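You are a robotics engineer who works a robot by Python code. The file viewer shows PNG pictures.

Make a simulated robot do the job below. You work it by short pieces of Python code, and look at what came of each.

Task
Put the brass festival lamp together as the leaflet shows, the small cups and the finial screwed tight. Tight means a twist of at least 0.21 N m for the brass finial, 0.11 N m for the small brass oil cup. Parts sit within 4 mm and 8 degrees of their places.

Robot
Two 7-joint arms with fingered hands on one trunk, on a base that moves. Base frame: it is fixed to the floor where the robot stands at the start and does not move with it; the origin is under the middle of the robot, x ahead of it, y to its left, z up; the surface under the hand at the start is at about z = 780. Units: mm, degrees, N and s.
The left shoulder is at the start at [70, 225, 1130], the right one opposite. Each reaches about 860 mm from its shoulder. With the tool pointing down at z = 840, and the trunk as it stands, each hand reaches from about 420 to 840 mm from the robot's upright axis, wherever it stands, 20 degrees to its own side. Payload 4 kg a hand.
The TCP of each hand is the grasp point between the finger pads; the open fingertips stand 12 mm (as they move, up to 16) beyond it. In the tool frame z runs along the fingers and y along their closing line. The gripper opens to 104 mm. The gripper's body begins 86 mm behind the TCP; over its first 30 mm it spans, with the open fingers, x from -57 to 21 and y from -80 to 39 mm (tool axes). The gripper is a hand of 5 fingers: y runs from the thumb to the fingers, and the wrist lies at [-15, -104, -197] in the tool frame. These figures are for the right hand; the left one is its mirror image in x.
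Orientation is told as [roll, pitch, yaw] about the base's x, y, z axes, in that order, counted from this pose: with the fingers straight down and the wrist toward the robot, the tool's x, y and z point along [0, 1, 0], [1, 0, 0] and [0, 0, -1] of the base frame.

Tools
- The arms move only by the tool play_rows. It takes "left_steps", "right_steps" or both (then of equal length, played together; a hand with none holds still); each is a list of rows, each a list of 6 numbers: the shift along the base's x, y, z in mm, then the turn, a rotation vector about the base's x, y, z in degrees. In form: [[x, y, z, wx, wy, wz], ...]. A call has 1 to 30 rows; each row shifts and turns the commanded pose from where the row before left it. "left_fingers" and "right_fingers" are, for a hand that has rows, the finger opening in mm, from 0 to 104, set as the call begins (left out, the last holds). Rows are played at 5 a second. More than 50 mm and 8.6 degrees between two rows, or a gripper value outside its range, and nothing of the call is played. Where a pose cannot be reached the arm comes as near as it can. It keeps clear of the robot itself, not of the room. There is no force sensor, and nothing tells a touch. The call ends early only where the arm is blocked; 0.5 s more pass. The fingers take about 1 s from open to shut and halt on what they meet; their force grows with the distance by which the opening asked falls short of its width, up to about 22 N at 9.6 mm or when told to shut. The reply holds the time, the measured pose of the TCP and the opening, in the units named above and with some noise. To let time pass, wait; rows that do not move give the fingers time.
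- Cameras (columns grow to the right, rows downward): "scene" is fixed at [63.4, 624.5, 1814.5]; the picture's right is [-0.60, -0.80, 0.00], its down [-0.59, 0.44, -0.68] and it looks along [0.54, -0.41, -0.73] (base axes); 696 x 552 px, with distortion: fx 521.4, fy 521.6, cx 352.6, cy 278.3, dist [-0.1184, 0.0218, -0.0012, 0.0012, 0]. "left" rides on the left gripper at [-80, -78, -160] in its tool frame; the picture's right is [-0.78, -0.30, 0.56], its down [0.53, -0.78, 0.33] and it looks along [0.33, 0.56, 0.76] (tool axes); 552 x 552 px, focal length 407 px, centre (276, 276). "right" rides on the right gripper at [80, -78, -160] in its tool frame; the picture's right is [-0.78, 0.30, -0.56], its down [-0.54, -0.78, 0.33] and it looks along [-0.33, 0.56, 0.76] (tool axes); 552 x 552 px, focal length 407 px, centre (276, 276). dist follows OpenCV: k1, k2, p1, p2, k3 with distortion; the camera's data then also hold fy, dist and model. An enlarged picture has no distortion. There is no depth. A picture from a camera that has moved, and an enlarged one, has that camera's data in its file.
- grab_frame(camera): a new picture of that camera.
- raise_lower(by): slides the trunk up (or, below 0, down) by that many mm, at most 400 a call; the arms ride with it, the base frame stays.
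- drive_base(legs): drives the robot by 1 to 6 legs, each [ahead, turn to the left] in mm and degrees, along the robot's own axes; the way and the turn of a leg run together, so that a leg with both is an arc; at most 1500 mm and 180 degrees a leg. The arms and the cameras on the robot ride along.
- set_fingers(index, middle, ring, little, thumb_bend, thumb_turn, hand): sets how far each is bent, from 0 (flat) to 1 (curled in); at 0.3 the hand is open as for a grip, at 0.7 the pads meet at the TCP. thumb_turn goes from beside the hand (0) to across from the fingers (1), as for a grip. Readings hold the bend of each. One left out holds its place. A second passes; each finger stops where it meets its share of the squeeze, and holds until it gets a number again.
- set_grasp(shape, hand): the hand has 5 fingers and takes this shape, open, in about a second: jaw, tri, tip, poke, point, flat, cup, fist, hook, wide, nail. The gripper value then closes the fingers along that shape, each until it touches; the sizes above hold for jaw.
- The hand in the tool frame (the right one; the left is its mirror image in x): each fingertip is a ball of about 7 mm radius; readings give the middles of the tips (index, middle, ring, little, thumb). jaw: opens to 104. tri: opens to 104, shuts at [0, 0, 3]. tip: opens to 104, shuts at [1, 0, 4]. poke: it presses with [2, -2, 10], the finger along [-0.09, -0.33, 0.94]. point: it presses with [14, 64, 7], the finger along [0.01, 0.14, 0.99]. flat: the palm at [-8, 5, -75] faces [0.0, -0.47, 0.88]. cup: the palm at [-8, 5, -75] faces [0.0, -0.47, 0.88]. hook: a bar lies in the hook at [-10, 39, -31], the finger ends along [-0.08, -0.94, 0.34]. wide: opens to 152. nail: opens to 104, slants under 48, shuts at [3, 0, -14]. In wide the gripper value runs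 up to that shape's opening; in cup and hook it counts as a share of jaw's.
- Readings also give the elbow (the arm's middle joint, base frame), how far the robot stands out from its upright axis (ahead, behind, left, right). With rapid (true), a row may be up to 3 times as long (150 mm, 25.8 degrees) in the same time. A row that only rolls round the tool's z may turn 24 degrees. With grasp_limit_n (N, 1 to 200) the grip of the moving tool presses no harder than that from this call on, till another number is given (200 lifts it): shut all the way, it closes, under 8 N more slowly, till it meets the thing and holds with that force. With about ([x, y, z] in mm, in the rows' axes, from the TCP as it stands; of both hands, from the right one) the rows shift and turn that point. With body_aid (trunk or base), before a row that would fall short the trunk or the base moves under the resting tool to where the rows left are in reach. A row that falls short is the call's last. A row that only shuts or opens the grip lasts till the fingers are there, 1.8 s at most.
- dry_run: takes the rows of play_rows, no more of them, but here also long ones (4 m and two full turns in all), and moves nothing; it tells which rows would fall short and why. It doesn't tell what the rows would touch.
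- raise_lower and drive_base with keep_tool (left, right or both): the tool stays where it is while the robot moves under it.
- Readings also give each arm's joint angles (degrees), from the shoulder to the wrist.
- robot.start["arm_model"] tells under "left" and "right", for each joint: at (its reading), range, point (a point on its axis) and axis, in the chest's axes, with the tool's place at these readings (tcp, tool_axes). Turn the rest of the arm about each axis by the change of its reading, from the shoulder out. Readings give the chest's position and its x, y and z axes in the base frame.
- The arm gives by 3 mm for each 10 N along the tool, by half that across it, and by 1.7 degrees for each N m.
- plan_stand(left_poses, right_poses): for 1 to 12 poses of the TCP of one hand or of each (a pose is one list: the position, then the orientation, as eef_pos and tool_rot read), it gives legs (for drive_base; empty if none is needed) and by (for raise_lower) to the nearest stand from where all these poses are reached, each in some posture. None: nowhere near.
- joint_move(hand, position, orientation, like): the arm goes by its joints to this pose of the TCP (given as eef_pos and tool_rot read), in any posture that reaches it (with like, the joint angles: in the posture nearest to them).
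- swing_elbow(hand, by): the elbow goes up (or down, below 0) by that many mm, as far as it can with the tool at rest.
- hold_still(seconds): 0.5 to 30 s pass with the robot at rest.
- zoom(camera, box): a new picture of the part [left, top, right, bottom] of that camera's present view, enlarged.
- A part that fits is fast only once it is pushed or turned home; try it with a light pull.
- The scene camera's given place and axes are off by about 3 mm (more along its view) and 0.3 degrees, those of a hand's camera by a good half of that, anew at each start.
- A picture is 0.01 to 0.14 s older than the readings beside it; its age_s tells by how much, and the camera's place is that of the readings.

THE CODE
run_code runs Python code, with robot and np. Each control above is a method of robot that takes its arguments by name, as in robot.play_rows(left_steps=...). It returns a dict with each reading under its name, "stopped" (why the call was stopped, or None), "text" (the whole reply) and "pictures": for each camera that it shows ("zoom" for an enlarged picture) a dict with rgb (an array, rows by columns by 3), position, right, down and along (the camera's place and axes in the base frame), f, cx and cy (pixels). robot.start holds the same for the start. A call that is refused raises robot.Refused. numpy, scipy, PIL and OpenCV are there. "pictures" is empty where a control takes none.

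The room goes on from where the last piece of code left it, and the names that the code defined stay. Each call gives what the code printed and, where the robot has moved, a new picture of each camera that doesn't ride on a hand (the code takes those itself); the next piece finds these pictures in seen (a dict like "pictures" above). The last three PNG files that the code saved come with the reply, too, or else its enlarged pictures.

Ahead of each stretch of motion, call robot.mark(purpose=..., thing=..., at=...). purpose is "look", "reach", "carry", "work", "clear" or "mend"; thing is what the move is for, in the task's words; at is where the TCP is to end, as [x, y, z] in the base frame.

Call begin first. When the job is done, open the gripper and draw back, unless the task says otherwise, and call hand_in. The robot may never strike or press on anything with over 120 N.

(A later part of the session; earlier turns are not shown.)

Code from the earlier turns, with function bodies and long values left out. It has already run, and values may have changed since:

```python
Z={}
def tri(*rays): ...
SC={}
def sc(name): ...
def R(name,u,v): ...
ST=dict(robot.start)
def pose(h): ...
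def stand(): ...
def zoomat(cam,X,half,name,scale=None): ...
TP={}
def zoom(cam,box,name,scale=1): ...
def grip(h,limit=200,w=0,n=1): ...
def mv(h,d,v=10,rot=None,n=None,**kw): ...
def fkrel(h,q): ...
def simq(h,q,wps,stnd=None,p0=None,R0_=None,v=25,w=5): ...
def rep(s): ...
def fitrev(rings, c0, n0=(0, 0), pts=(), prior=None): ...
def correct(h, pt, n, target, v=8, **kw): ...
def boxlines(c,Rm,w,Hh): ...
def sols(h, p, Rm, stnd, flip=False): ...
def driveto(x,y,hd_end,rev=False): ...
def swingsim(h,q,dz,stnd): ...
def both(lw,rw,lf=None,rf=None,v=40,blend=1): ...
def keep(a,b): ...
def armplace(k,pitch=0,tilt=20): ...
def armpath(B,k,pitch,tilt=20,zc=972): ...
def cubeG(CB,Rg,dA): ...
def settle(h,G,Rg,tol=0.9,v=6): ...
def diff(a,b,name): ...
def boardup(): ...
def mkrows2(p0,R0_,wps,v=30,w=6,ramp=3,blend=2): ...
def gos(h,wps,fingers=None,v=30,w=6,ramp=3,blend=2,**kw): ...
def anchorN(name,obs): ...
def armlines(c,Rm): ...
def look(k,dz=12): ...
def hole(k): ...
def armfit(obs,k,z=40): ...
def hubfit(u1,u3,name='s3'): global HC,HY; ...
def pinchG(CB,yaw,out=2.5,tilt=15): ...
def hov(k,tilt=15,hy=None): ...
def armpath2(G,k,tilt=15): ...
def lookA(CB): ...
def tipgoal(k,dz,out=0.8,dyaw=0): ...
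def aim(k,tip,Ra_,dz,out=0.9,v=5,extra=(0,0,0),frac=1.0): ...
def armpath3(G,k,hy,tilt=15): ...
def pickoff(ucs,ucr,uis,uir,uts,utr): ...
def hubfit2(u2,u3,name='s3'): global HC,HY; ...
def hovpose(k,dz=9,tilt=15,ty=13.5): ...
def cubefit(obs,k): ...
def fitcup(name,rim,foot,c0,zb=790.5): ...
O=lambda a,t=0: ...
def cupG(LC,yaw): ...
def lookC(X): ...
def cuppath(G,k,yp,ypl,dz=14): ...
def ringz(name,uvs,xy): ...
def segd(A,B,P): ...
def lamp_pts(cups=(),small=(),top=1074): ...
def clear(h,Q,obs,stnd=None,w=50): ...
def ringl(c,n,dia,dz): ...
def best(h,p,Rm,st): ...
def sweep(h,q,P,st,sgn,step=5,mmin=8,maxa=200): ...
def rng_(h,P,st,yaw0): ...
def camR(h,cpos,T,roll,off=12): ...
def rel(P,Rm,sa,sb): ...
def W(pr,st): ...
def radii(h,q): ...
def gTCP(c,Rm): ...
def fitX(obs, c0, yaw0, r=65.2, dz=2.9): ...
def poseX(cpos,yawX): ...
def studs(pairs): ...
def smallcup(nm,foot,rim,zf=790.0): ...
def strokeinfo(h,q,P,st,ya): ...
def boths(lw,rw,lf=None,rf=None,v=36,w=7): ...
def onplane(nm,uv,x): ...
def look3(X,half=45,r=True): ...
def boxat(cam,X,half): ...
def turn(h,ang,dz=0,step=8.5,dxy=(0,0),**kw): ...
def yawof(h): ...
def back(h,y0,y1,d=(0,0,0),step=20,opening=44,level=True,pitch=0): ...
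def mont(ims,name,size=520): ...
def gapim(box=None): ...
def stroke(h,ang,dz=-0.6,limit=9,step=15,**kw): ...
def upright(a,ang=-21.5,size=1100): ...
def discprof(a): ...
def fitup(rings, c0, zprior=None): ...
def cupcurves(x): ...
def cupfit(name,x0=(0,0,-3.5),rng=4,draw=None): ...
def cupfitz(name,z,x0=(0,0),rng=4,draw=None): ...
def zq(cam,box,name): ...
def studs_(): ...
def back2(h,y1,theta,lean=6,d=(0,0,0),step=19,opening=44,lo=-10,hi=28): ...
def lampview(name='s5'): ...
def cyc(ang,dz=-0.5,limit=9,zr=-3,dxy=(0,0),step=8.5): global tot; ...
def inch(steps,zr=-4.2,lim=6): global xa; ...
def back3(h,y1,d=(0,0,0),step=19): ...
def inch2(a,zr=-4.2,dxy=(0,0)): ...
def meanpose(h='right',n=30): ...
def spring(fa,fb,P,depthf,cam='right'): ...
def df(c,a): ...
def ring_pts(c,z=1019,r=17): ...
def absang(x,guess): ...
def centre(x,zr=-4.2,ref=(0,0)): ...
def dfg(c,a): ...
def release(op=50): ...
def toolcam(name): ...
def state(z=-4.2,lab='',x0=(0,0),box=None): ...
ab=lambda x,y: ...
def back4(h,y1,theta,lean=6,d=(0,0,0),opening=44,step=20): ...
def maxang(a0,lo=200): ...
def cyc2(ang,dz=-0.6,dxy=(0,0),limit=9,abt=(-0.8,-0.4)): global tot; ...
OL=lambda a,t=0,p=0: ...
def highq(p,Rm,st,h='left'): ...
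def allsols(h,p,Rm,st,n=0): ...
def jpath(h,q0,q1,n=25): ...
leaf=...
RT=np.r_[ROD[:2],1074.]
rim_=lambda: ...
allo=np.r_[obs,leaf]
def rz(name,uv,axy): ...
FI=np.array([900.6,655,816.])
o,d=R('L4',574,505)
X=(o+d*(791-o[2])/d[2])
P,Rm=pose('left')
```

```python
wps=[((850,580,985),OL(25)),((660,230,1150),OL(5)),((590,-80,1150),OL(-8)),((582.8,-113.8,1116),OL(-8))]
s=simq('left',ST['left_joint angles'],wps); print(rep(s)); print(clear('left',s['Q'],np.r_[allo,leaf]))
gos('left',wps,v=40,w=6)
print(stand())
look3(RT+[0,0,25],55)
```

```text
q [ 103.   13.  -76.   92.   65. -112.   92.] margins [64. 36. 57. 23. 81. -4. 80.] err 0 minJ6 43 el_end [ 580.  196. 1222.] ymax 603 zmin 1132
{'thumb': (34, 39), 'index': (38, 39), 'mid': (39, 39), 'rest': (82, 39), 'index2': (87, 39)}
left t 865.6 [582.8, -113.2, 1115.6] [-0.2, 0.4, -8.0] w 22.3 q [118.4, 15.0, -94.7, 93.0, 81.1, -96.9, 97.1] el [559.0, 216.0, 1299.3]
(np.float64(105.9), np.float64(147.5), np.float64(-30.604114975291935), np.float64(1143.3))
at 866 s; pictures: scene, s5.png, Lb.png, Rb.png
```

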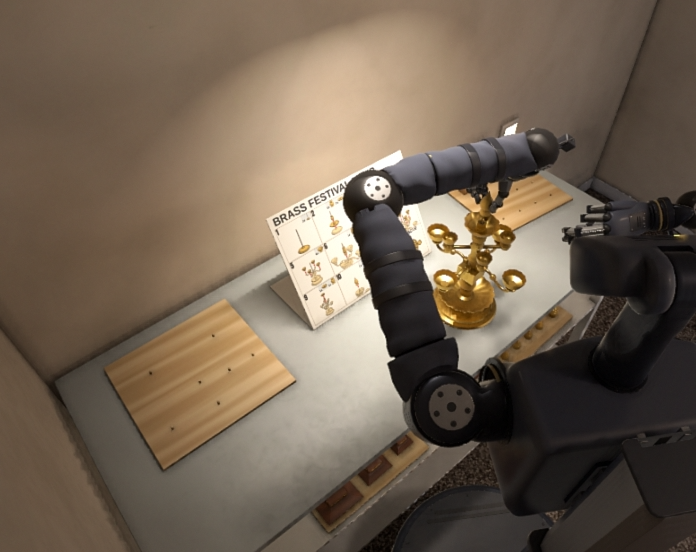

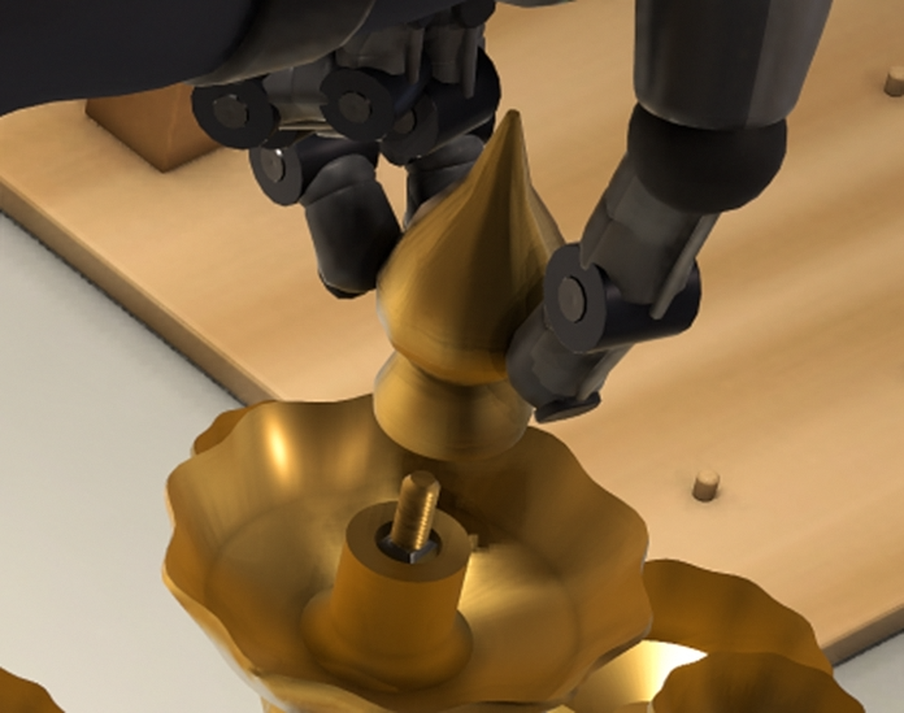

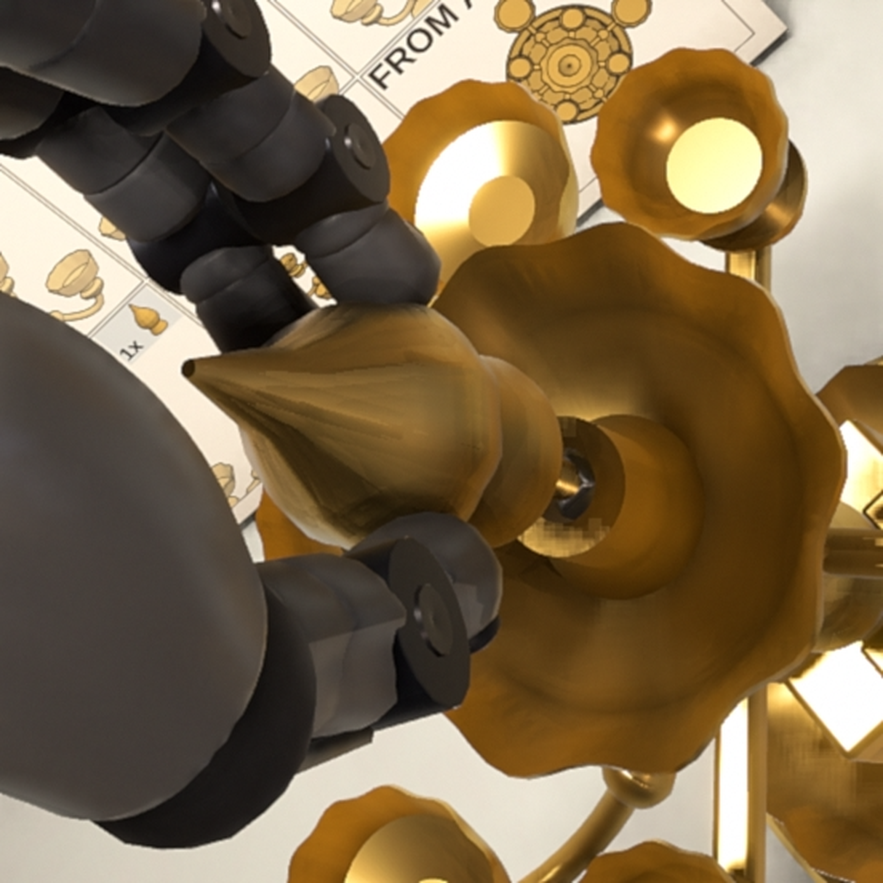

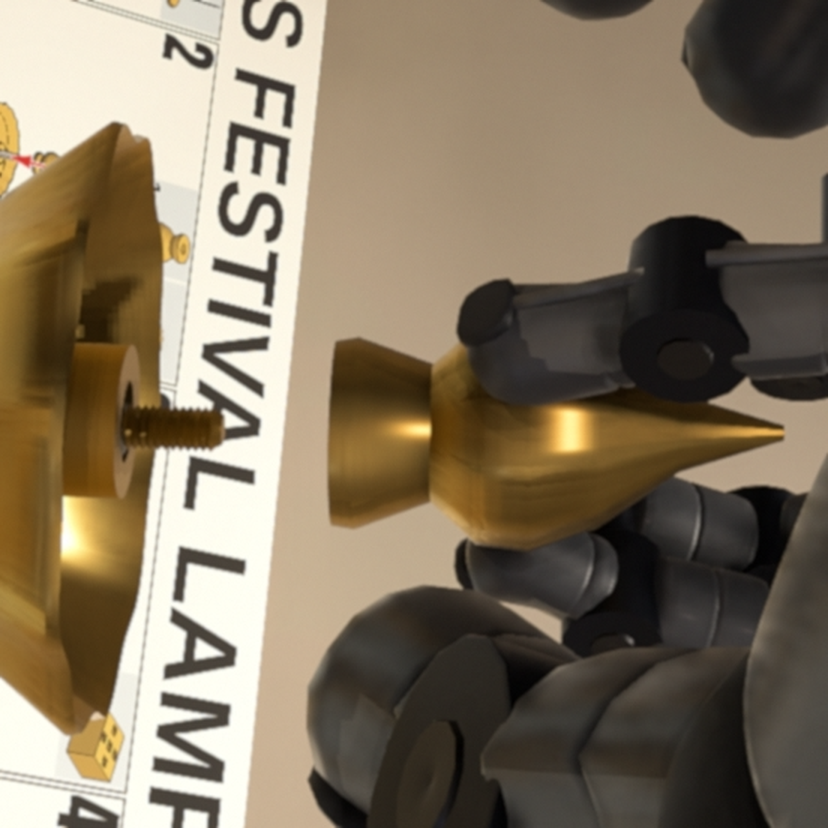

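```python
zoomat('scene',RT+[0,0,28],42,'s5',1.5); zoomat('right',RT+[0,0,28],48,'Rb',1.9)
```

```text
at 866 s; pictures: s5.png, Rb.png
```

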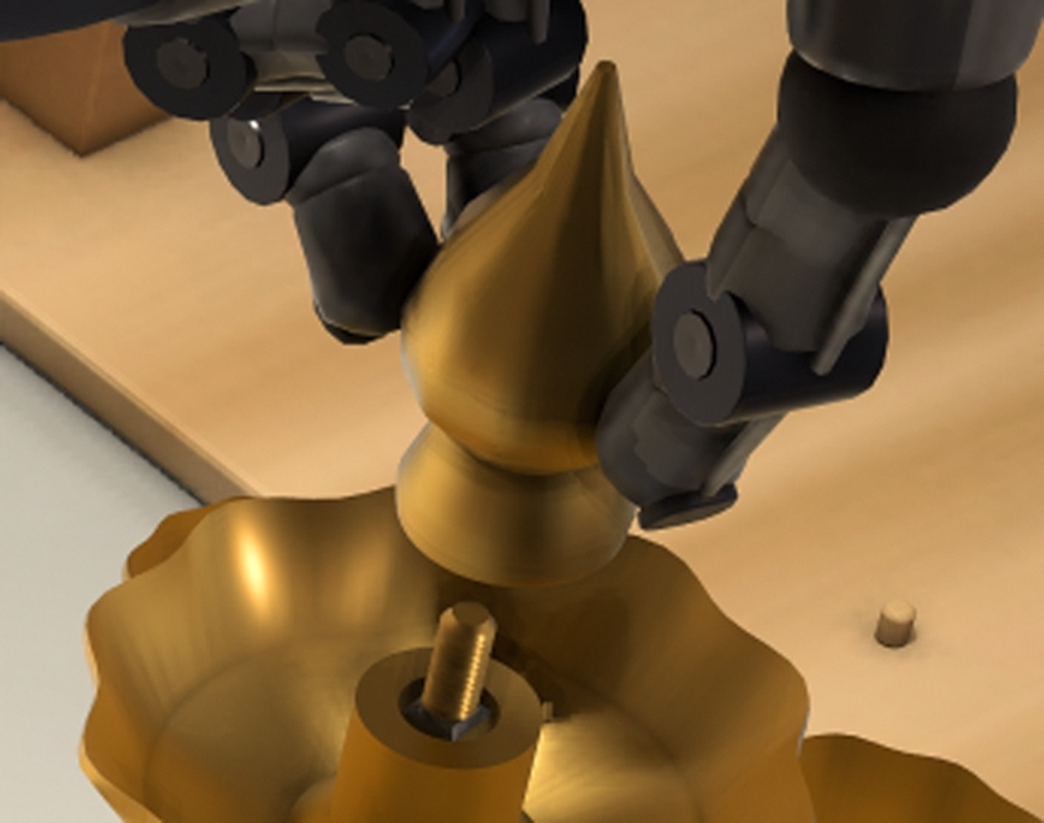

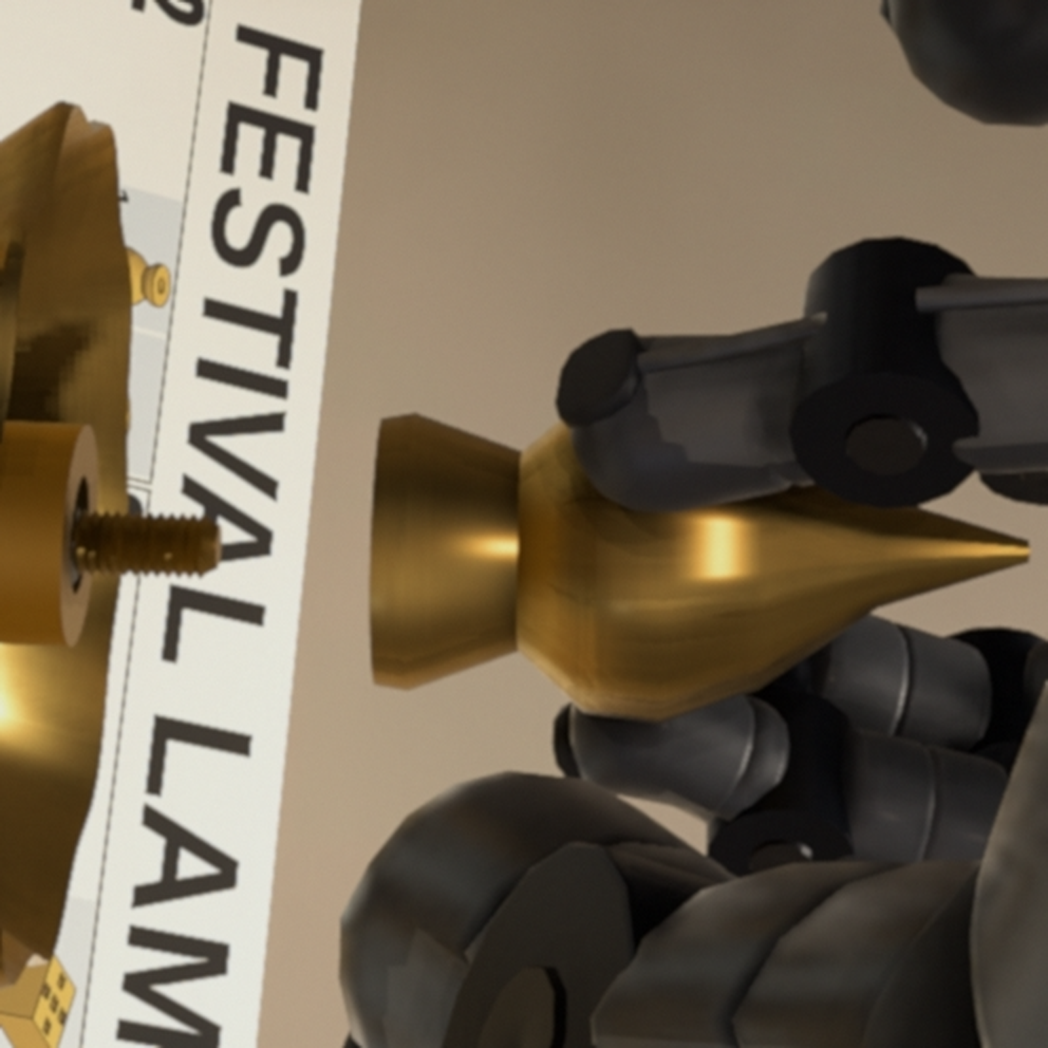

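```python
RT=np.array([582.8,-113.8,1073.6])
anchorN('s5',[((469,613),RT)]); anchorN('Rb',[((218,545),RT)])
print('boss',tri(R('s5',449,706),R('Rb',79,535)))
tp,e=tri(R('s5',605,64),R('Rb',1029,550)); print('tip',tp,e)
ft,n=fitrev([('s5',[(398,495),(405,525),(440,562),(510,585),(580,577),(620,548)],24.0,0),('Rb',[(383,420),(377,683),(371,560)],24.0,0),('Rb',[(414,414),(405,689)],24.6,2.6),('Rb',[(519,452),(517,650)],18,12.6)],[582.8,-113.8,1088],pts=[('s5',(605,64),60),('Rb',(1029,550),60)])
print('offset',(ft-RT).round(1), 'TCP',pose('left')[0])
def rz2(name,uv,axy):
    o,d=R(name,*uv); dh=d[:2]/np.linalg.norm(d[:2]); t=((np.array(axy)-o[:2])@dh)/np.linalg.norm(d[:2]); p=o+d*t; n=np.array([-dh[1],dh[0]]); return round(float((p[:2]-axy)@n),2),round(float(p[2]),1)
for uv in [(383,420),(377,683),(414,414),(405,689),(519,452),(517,650),(1029,550),(87,423),(72,646),(200,514),(200,576),(110,513),(110,573)]: print(uv,rz2('Rb',uv,RT[:2]))
```

```text
s5 off [ 0.2 -0.   0.2] spread 0.0
Rb off [-0.8  1.5 -0.5] spread 0.0
boss (array([ 582.35, -113.52, 1060.87]), [0.03, 0.03])
tip [ 581.13 -112.41 1148.42] [0.12, 0.12]
top [ 581.   -114.75 1088.6 ] axis [0.   0.04 1.  ] lean 2.3 res [-0.   0.2  0.1  0.1  0.1  0.1  0.1  0.1  0.  -0.3  0.   0.  -0.1 -0.   0.   0.3  0.1]
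offset [-1.8 -1.  15. ] TCP [ 582.8 -113.2 1115.6]
(383, 420) (11.79, 1088.1)
(377, 683) (-11.78, 1089.0)
(414, 414) (12.43, 1090.9)
(405, 689) (-12.23, 1091.5)
(519, 452) (9.31, 1100.8)
(517, 650) (-8.45, 1101.6)
(1029, 550) (2.05, 1148.4)
(87, 423) (10.58, 1060.8)
(72, 646) (-9.42, 1061.0)
(200, 514) (2.72, 1071.8)
(200, 576) (-2.82, 1072.1)
(110, 513) (2.54, 1063.5)
(110, 573) (-2.83, 1063.9)
at 866 s; pictures: none, as the robot has not moved
```

```python
correct('left',ft,n,[RT[0],RT[1],RT[2]+2.5],v=5)
zoomat('scene',RT+[0,0,22],42,'s5',1.5); zoomat('right',RT+[0,0,24],46,'Rb',1.9)
```

```text
left t 866.7 [584.0, -113.3, 1103.1] [1.7, 0.2, -7.9] w 22.3 q [117.5, 14.1, -95.7, 92.6, 80.5, -97.3, 96.8] el [559.7, 211.0, 1292.9]
at 867 s; pictures: scene, s5.png, Rb.png
```

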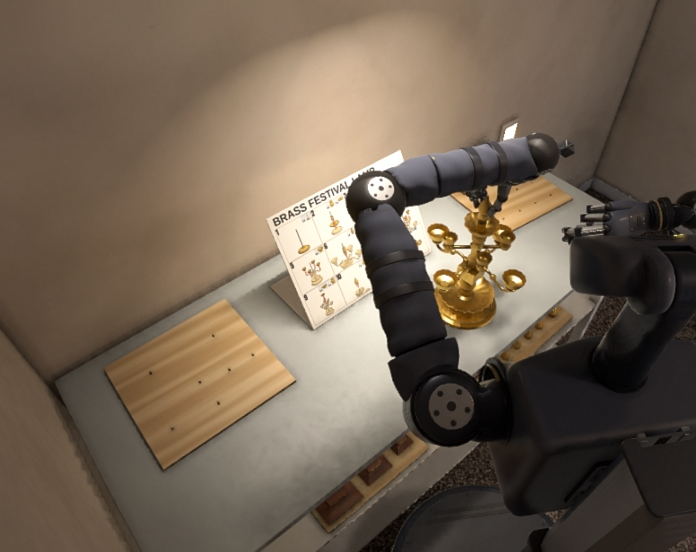

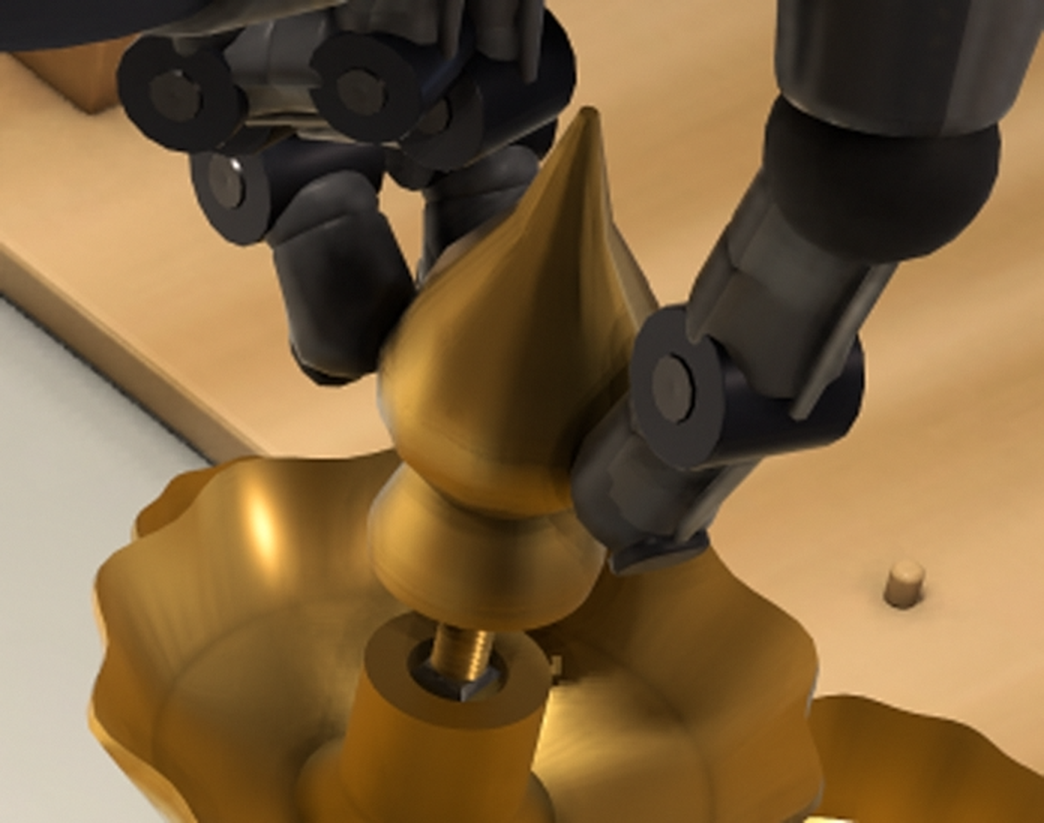

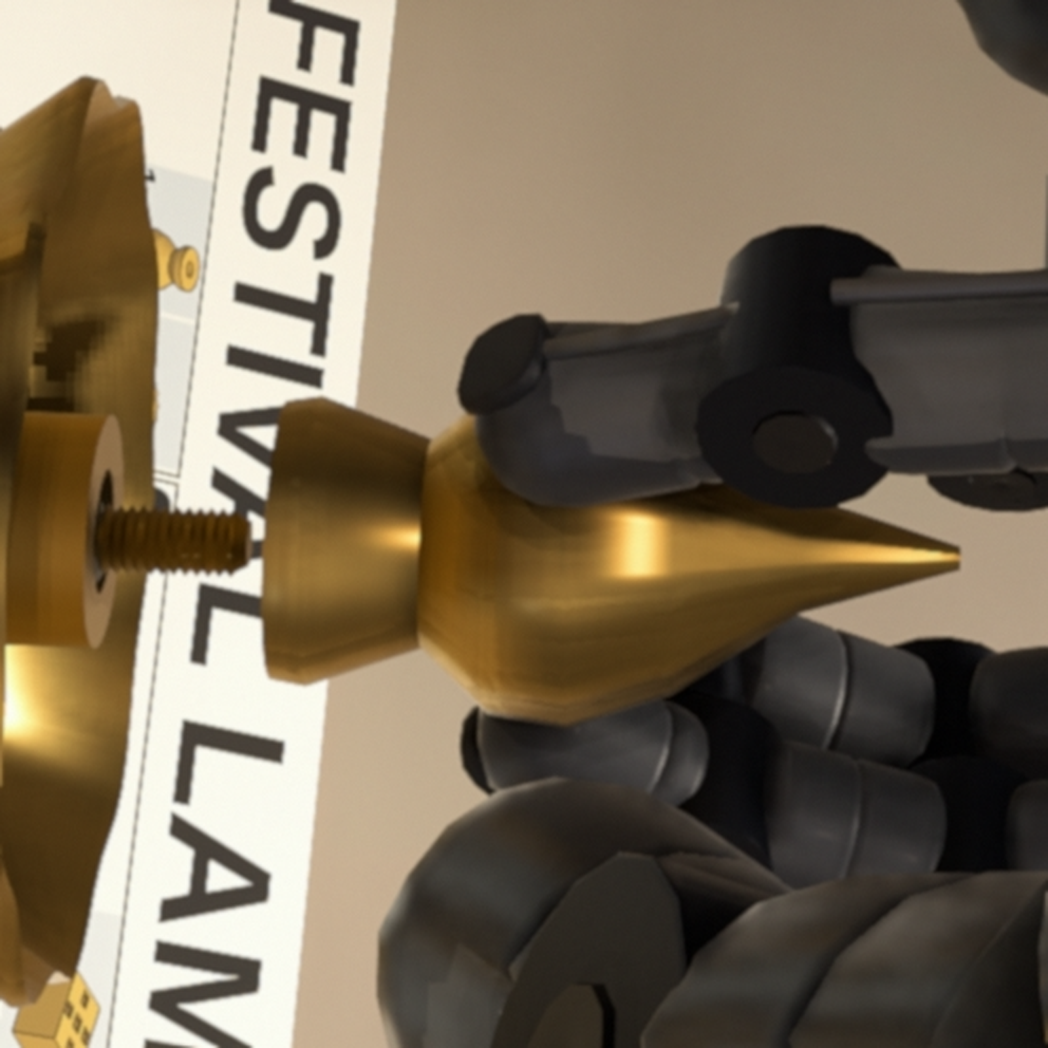

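```python
BT=np.array([582.35,-113.52,1060.87])
anchorN('s5',[((458,668),BT)]); anchorN('Rb',[((249,541),RT),((103,531),BT)])
ft,n=fitrev([('s5',[(369,538),(376,568),(410,604),(480,628),(550,621),(590,592)],24.0,0),('Rb',[(286,405),(272,678),(264,560)],24.0,0),('Rb',[(319,398),(303,684)],24.6,2.6),('Rb',[(429,439),(419,644)],18,12.6)],[582.8,-113.8,1076],pts=[('s5',(589,110),60),('Rb',(960,558),60)])
print('offset',(ft-RT).round(1), 'TCP',pose('left')[0])
```

```text
s5 off [ 0.3 -0.1  0.3] spread 0.0
Rb off [-0.8  1.4 -0.6] spread 0.0
top [ 582.71 -113.71 1076.3 ] axis [-0.    0.01  1.  ] lean 0.4 res [ 0.   0.2  0.2  0.2  0.2  0.1  0.2  0.2  0.1 -0.1  0.1 -0.1  0.2 -0.1  0.1  0.4  0.2]
offset [-0.1  0.1  2.7] TCP [ 584.  -113.3 1103.1]
at 867 s; pictures: none, as the robot has not moved
```

```python
robot.mark(purpose='work',thing='brass finial',at=[584,-113.3,1088])
BXR=boxat('right',RT+[0,0,24],46); BXS=boxat('scene',RT+[0,0,22],42)
def fv():
    zoom('scene',BXS,'s5',1.5); zoom('right',BXR,'Rb',1.9)
mv('left',[0,0,-6],v=2); fv()
```

```text
left t 867.6 [583.3, -115.6, 1097.5] [1.7, 0.2, -7.9] w 22.2 q [116.9, 14.0, -96.0, 92.9, 79.9, -97.0, 97.3] el [559.2, 210.3, 1289.5]
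at 868 s; pictures: scene, s5.png, Rb.png
```

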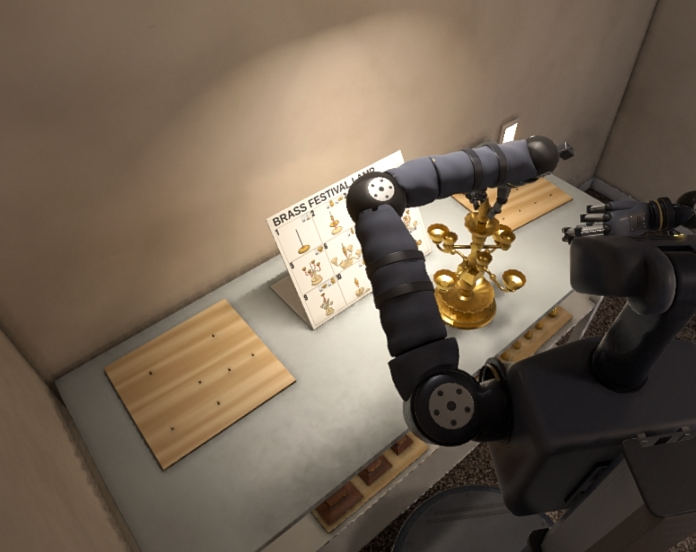

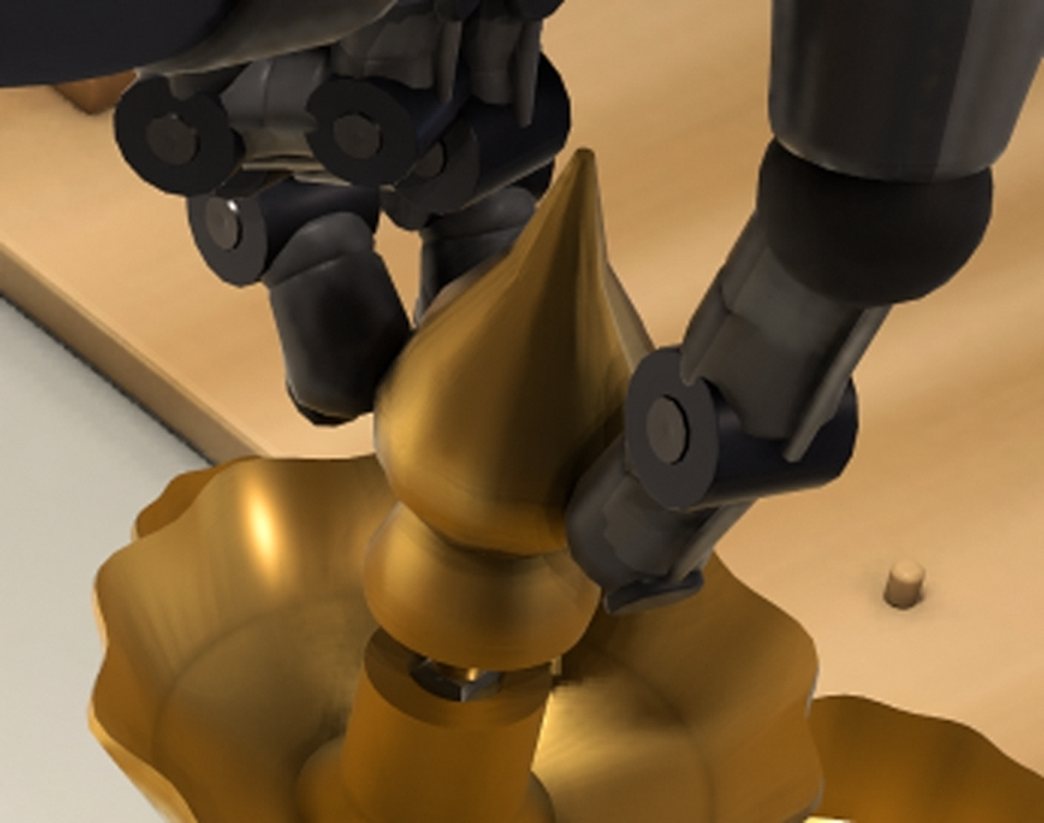

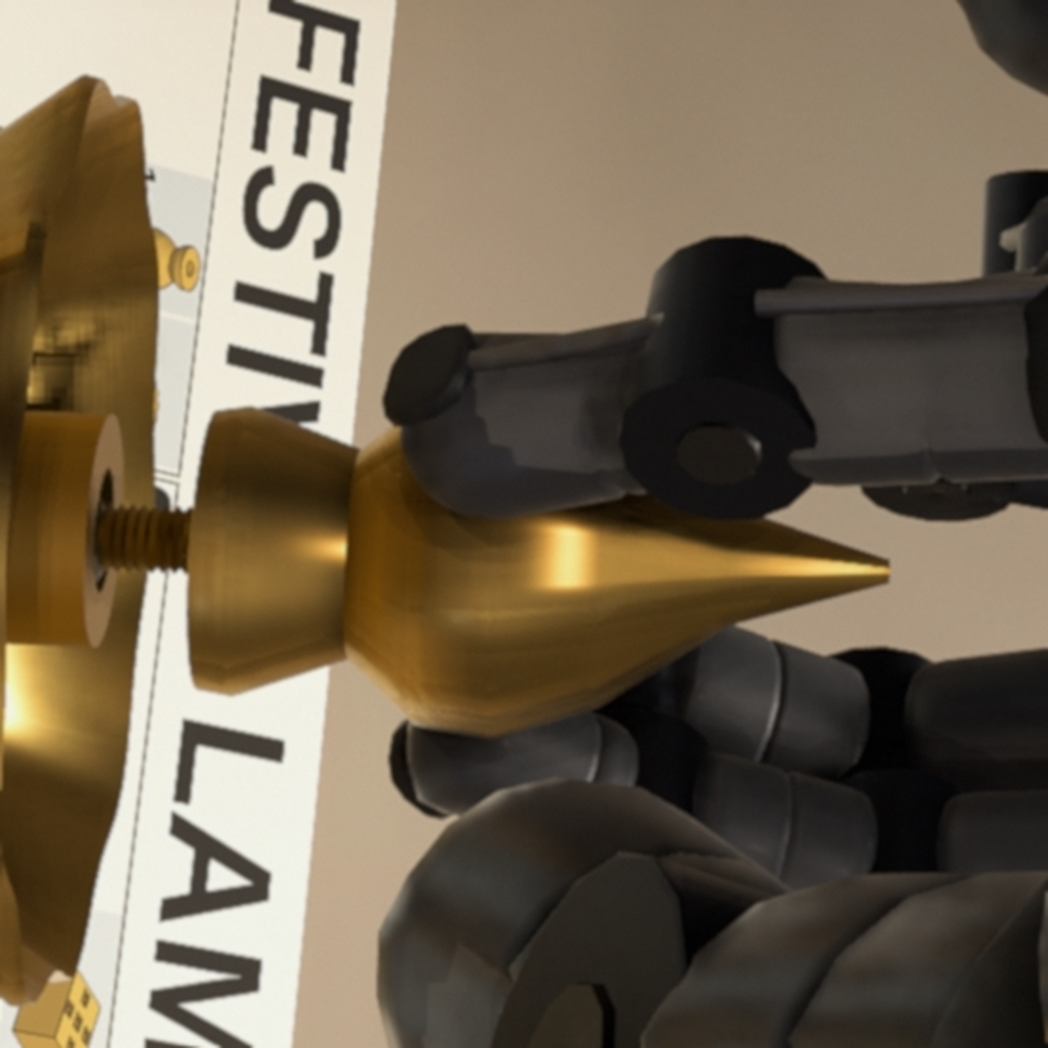

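```python
ft,n=fitrev([('s5',[(365,578),(372,608),(406,645),(475,669),(546,662),(586,632)],24.0,0),('Rb',[(214,415),(197,686),(189,570)],24.0,0),('Rb',[(247,407),(230,694)],24.6,2.6),('Rb',[(357,450),(345,654)],18,12.6)],[582.8,-113.8,1070],pts=[('s5',(583,152),60),('Rb',(889,571),60)])
print('offset',(ft-RT).round(1))
d=RT-ft; mv('left',[d[0]*0.9,d[1]*0.9,-4],v=1.5); fv()
```

```text
top [ 582.85 -114.86 1070.03] axis [0. 0. 1.] lean 0.1 res [-0.   0.1 -0.  -0.   0.   0.   0.2  0.3  0.   0.   0.   0.   0.2 -0.  -0.   0.5 -0. ]
offset [ 0.1 -1.1 -3.6]
left t 868.6 [583.1, -114.3, 1093.5] [1.7, 0.2, -7.9] w 22.2 q [116.6, 14.2, -96.2, 93.6, 79.6, -96.8, 97.8] el [560.3, 208.5, 1285.6]
at 869 s; pictures: scene, s5.png, Rb.png
```

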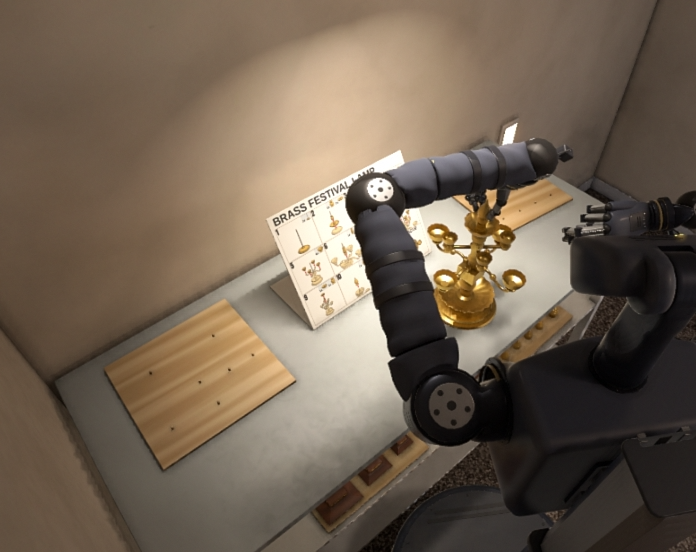

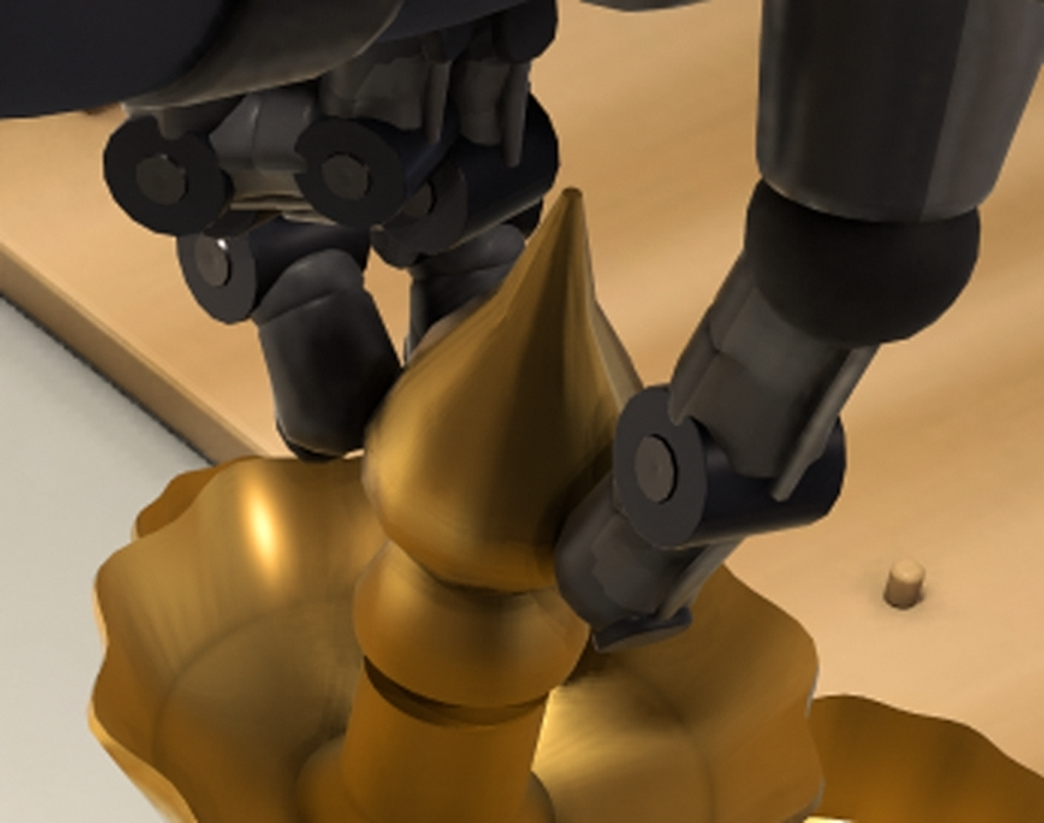

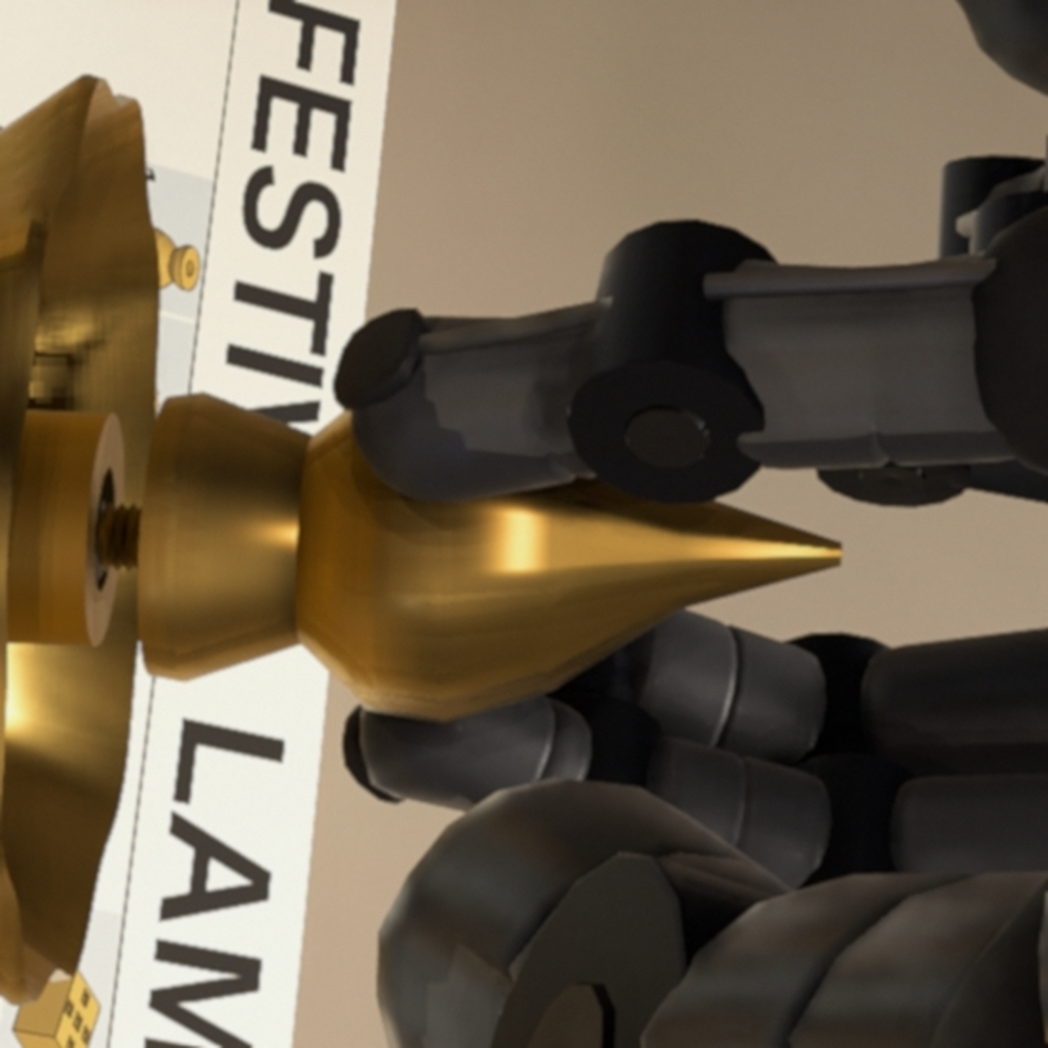

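```python
mv('left',[0,0,-3],v=1.2); fv()
```

```text
left t 869.6 [583.5, -113.5, 1091.1] [1.6, 0.1, -7.9] w 22.2 q [116.4, 14.2, -96.2, 93.7, 79.4, -96.8, 98.0] el [564.5, 210.3, 1289.9]
at 870 s; pictures: scene, s5.png, Rb.png
```

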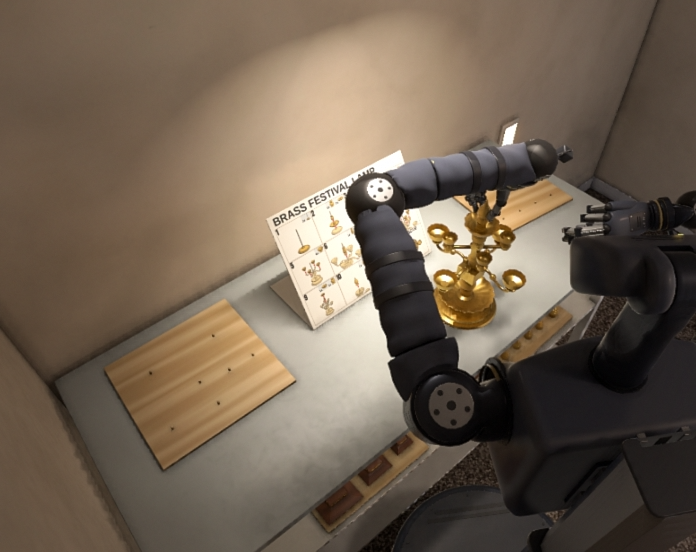

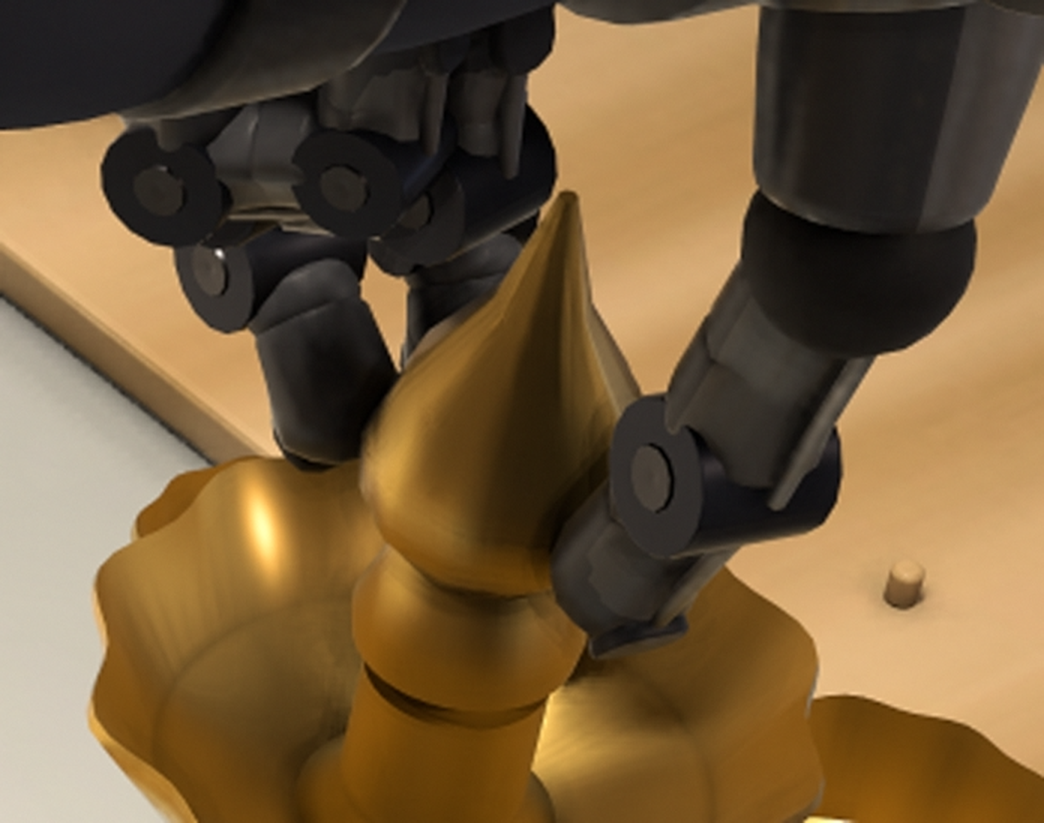

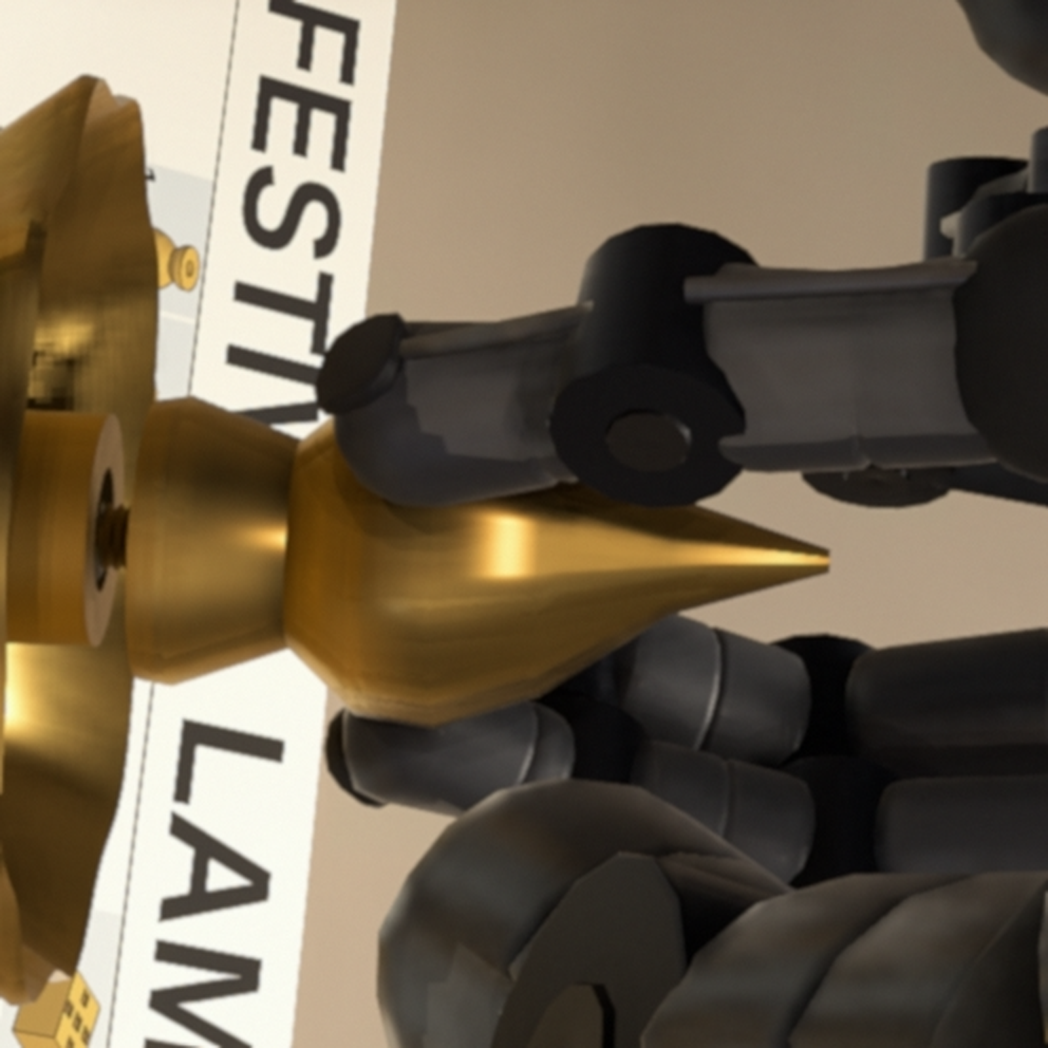

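```python
def cen(h='left'):
    T=np.array(ST[h+'_fingertips'])[[0,1,4]]; A=2*(T[1:,:2]-T[0,:2]); b=(T[1:,:2]**2).sum(1)-(T[0,:2]**2).sum(); c=np.linalg.solve(A,b)
    return c,np.linalg.norm(T[0,:2]-c)
c,r=cen(); print(c,r,ST['left_fingertips'])
P,Rm=pose('left'); ab=Rm@np.array([(c[0]-1.0)/2,c[1],3.0]); print(ab)
def tipz(name='Rb'):
    a=Z[name]['rgb'].astype(float); s=sc(name); v0=int(520/s); v1=int(600/s)
    g=(a[v0:v1,:,0]-a[v0:v1,:,2]); return g
turn('left',-150,dz=-0.3,about=[float(x) for x in ab]); fv()
```

```text
[ 0.8  -0.15] 19.714132048462194 [[-9.6, 16.6, 3.8], [8.0, 18.2, 4.4], [25.3, -5.1, -65.0], [37.4, -5.4, -69.7], [-0.8, -19.8, 3.3]]
[-0.16  0.   -3.  ]
left t 873.8 [583.8, -115.0, 1091.2] [2.5, -0.2, -158.4] w 20.9 q [96.4, 14.4, -72.2, 59.0, 122.4, -99.8, -74.0] el [589.1, 197.2, 1184.6]
at 874 s; pictures: scene, s5.png, Rb.png
```

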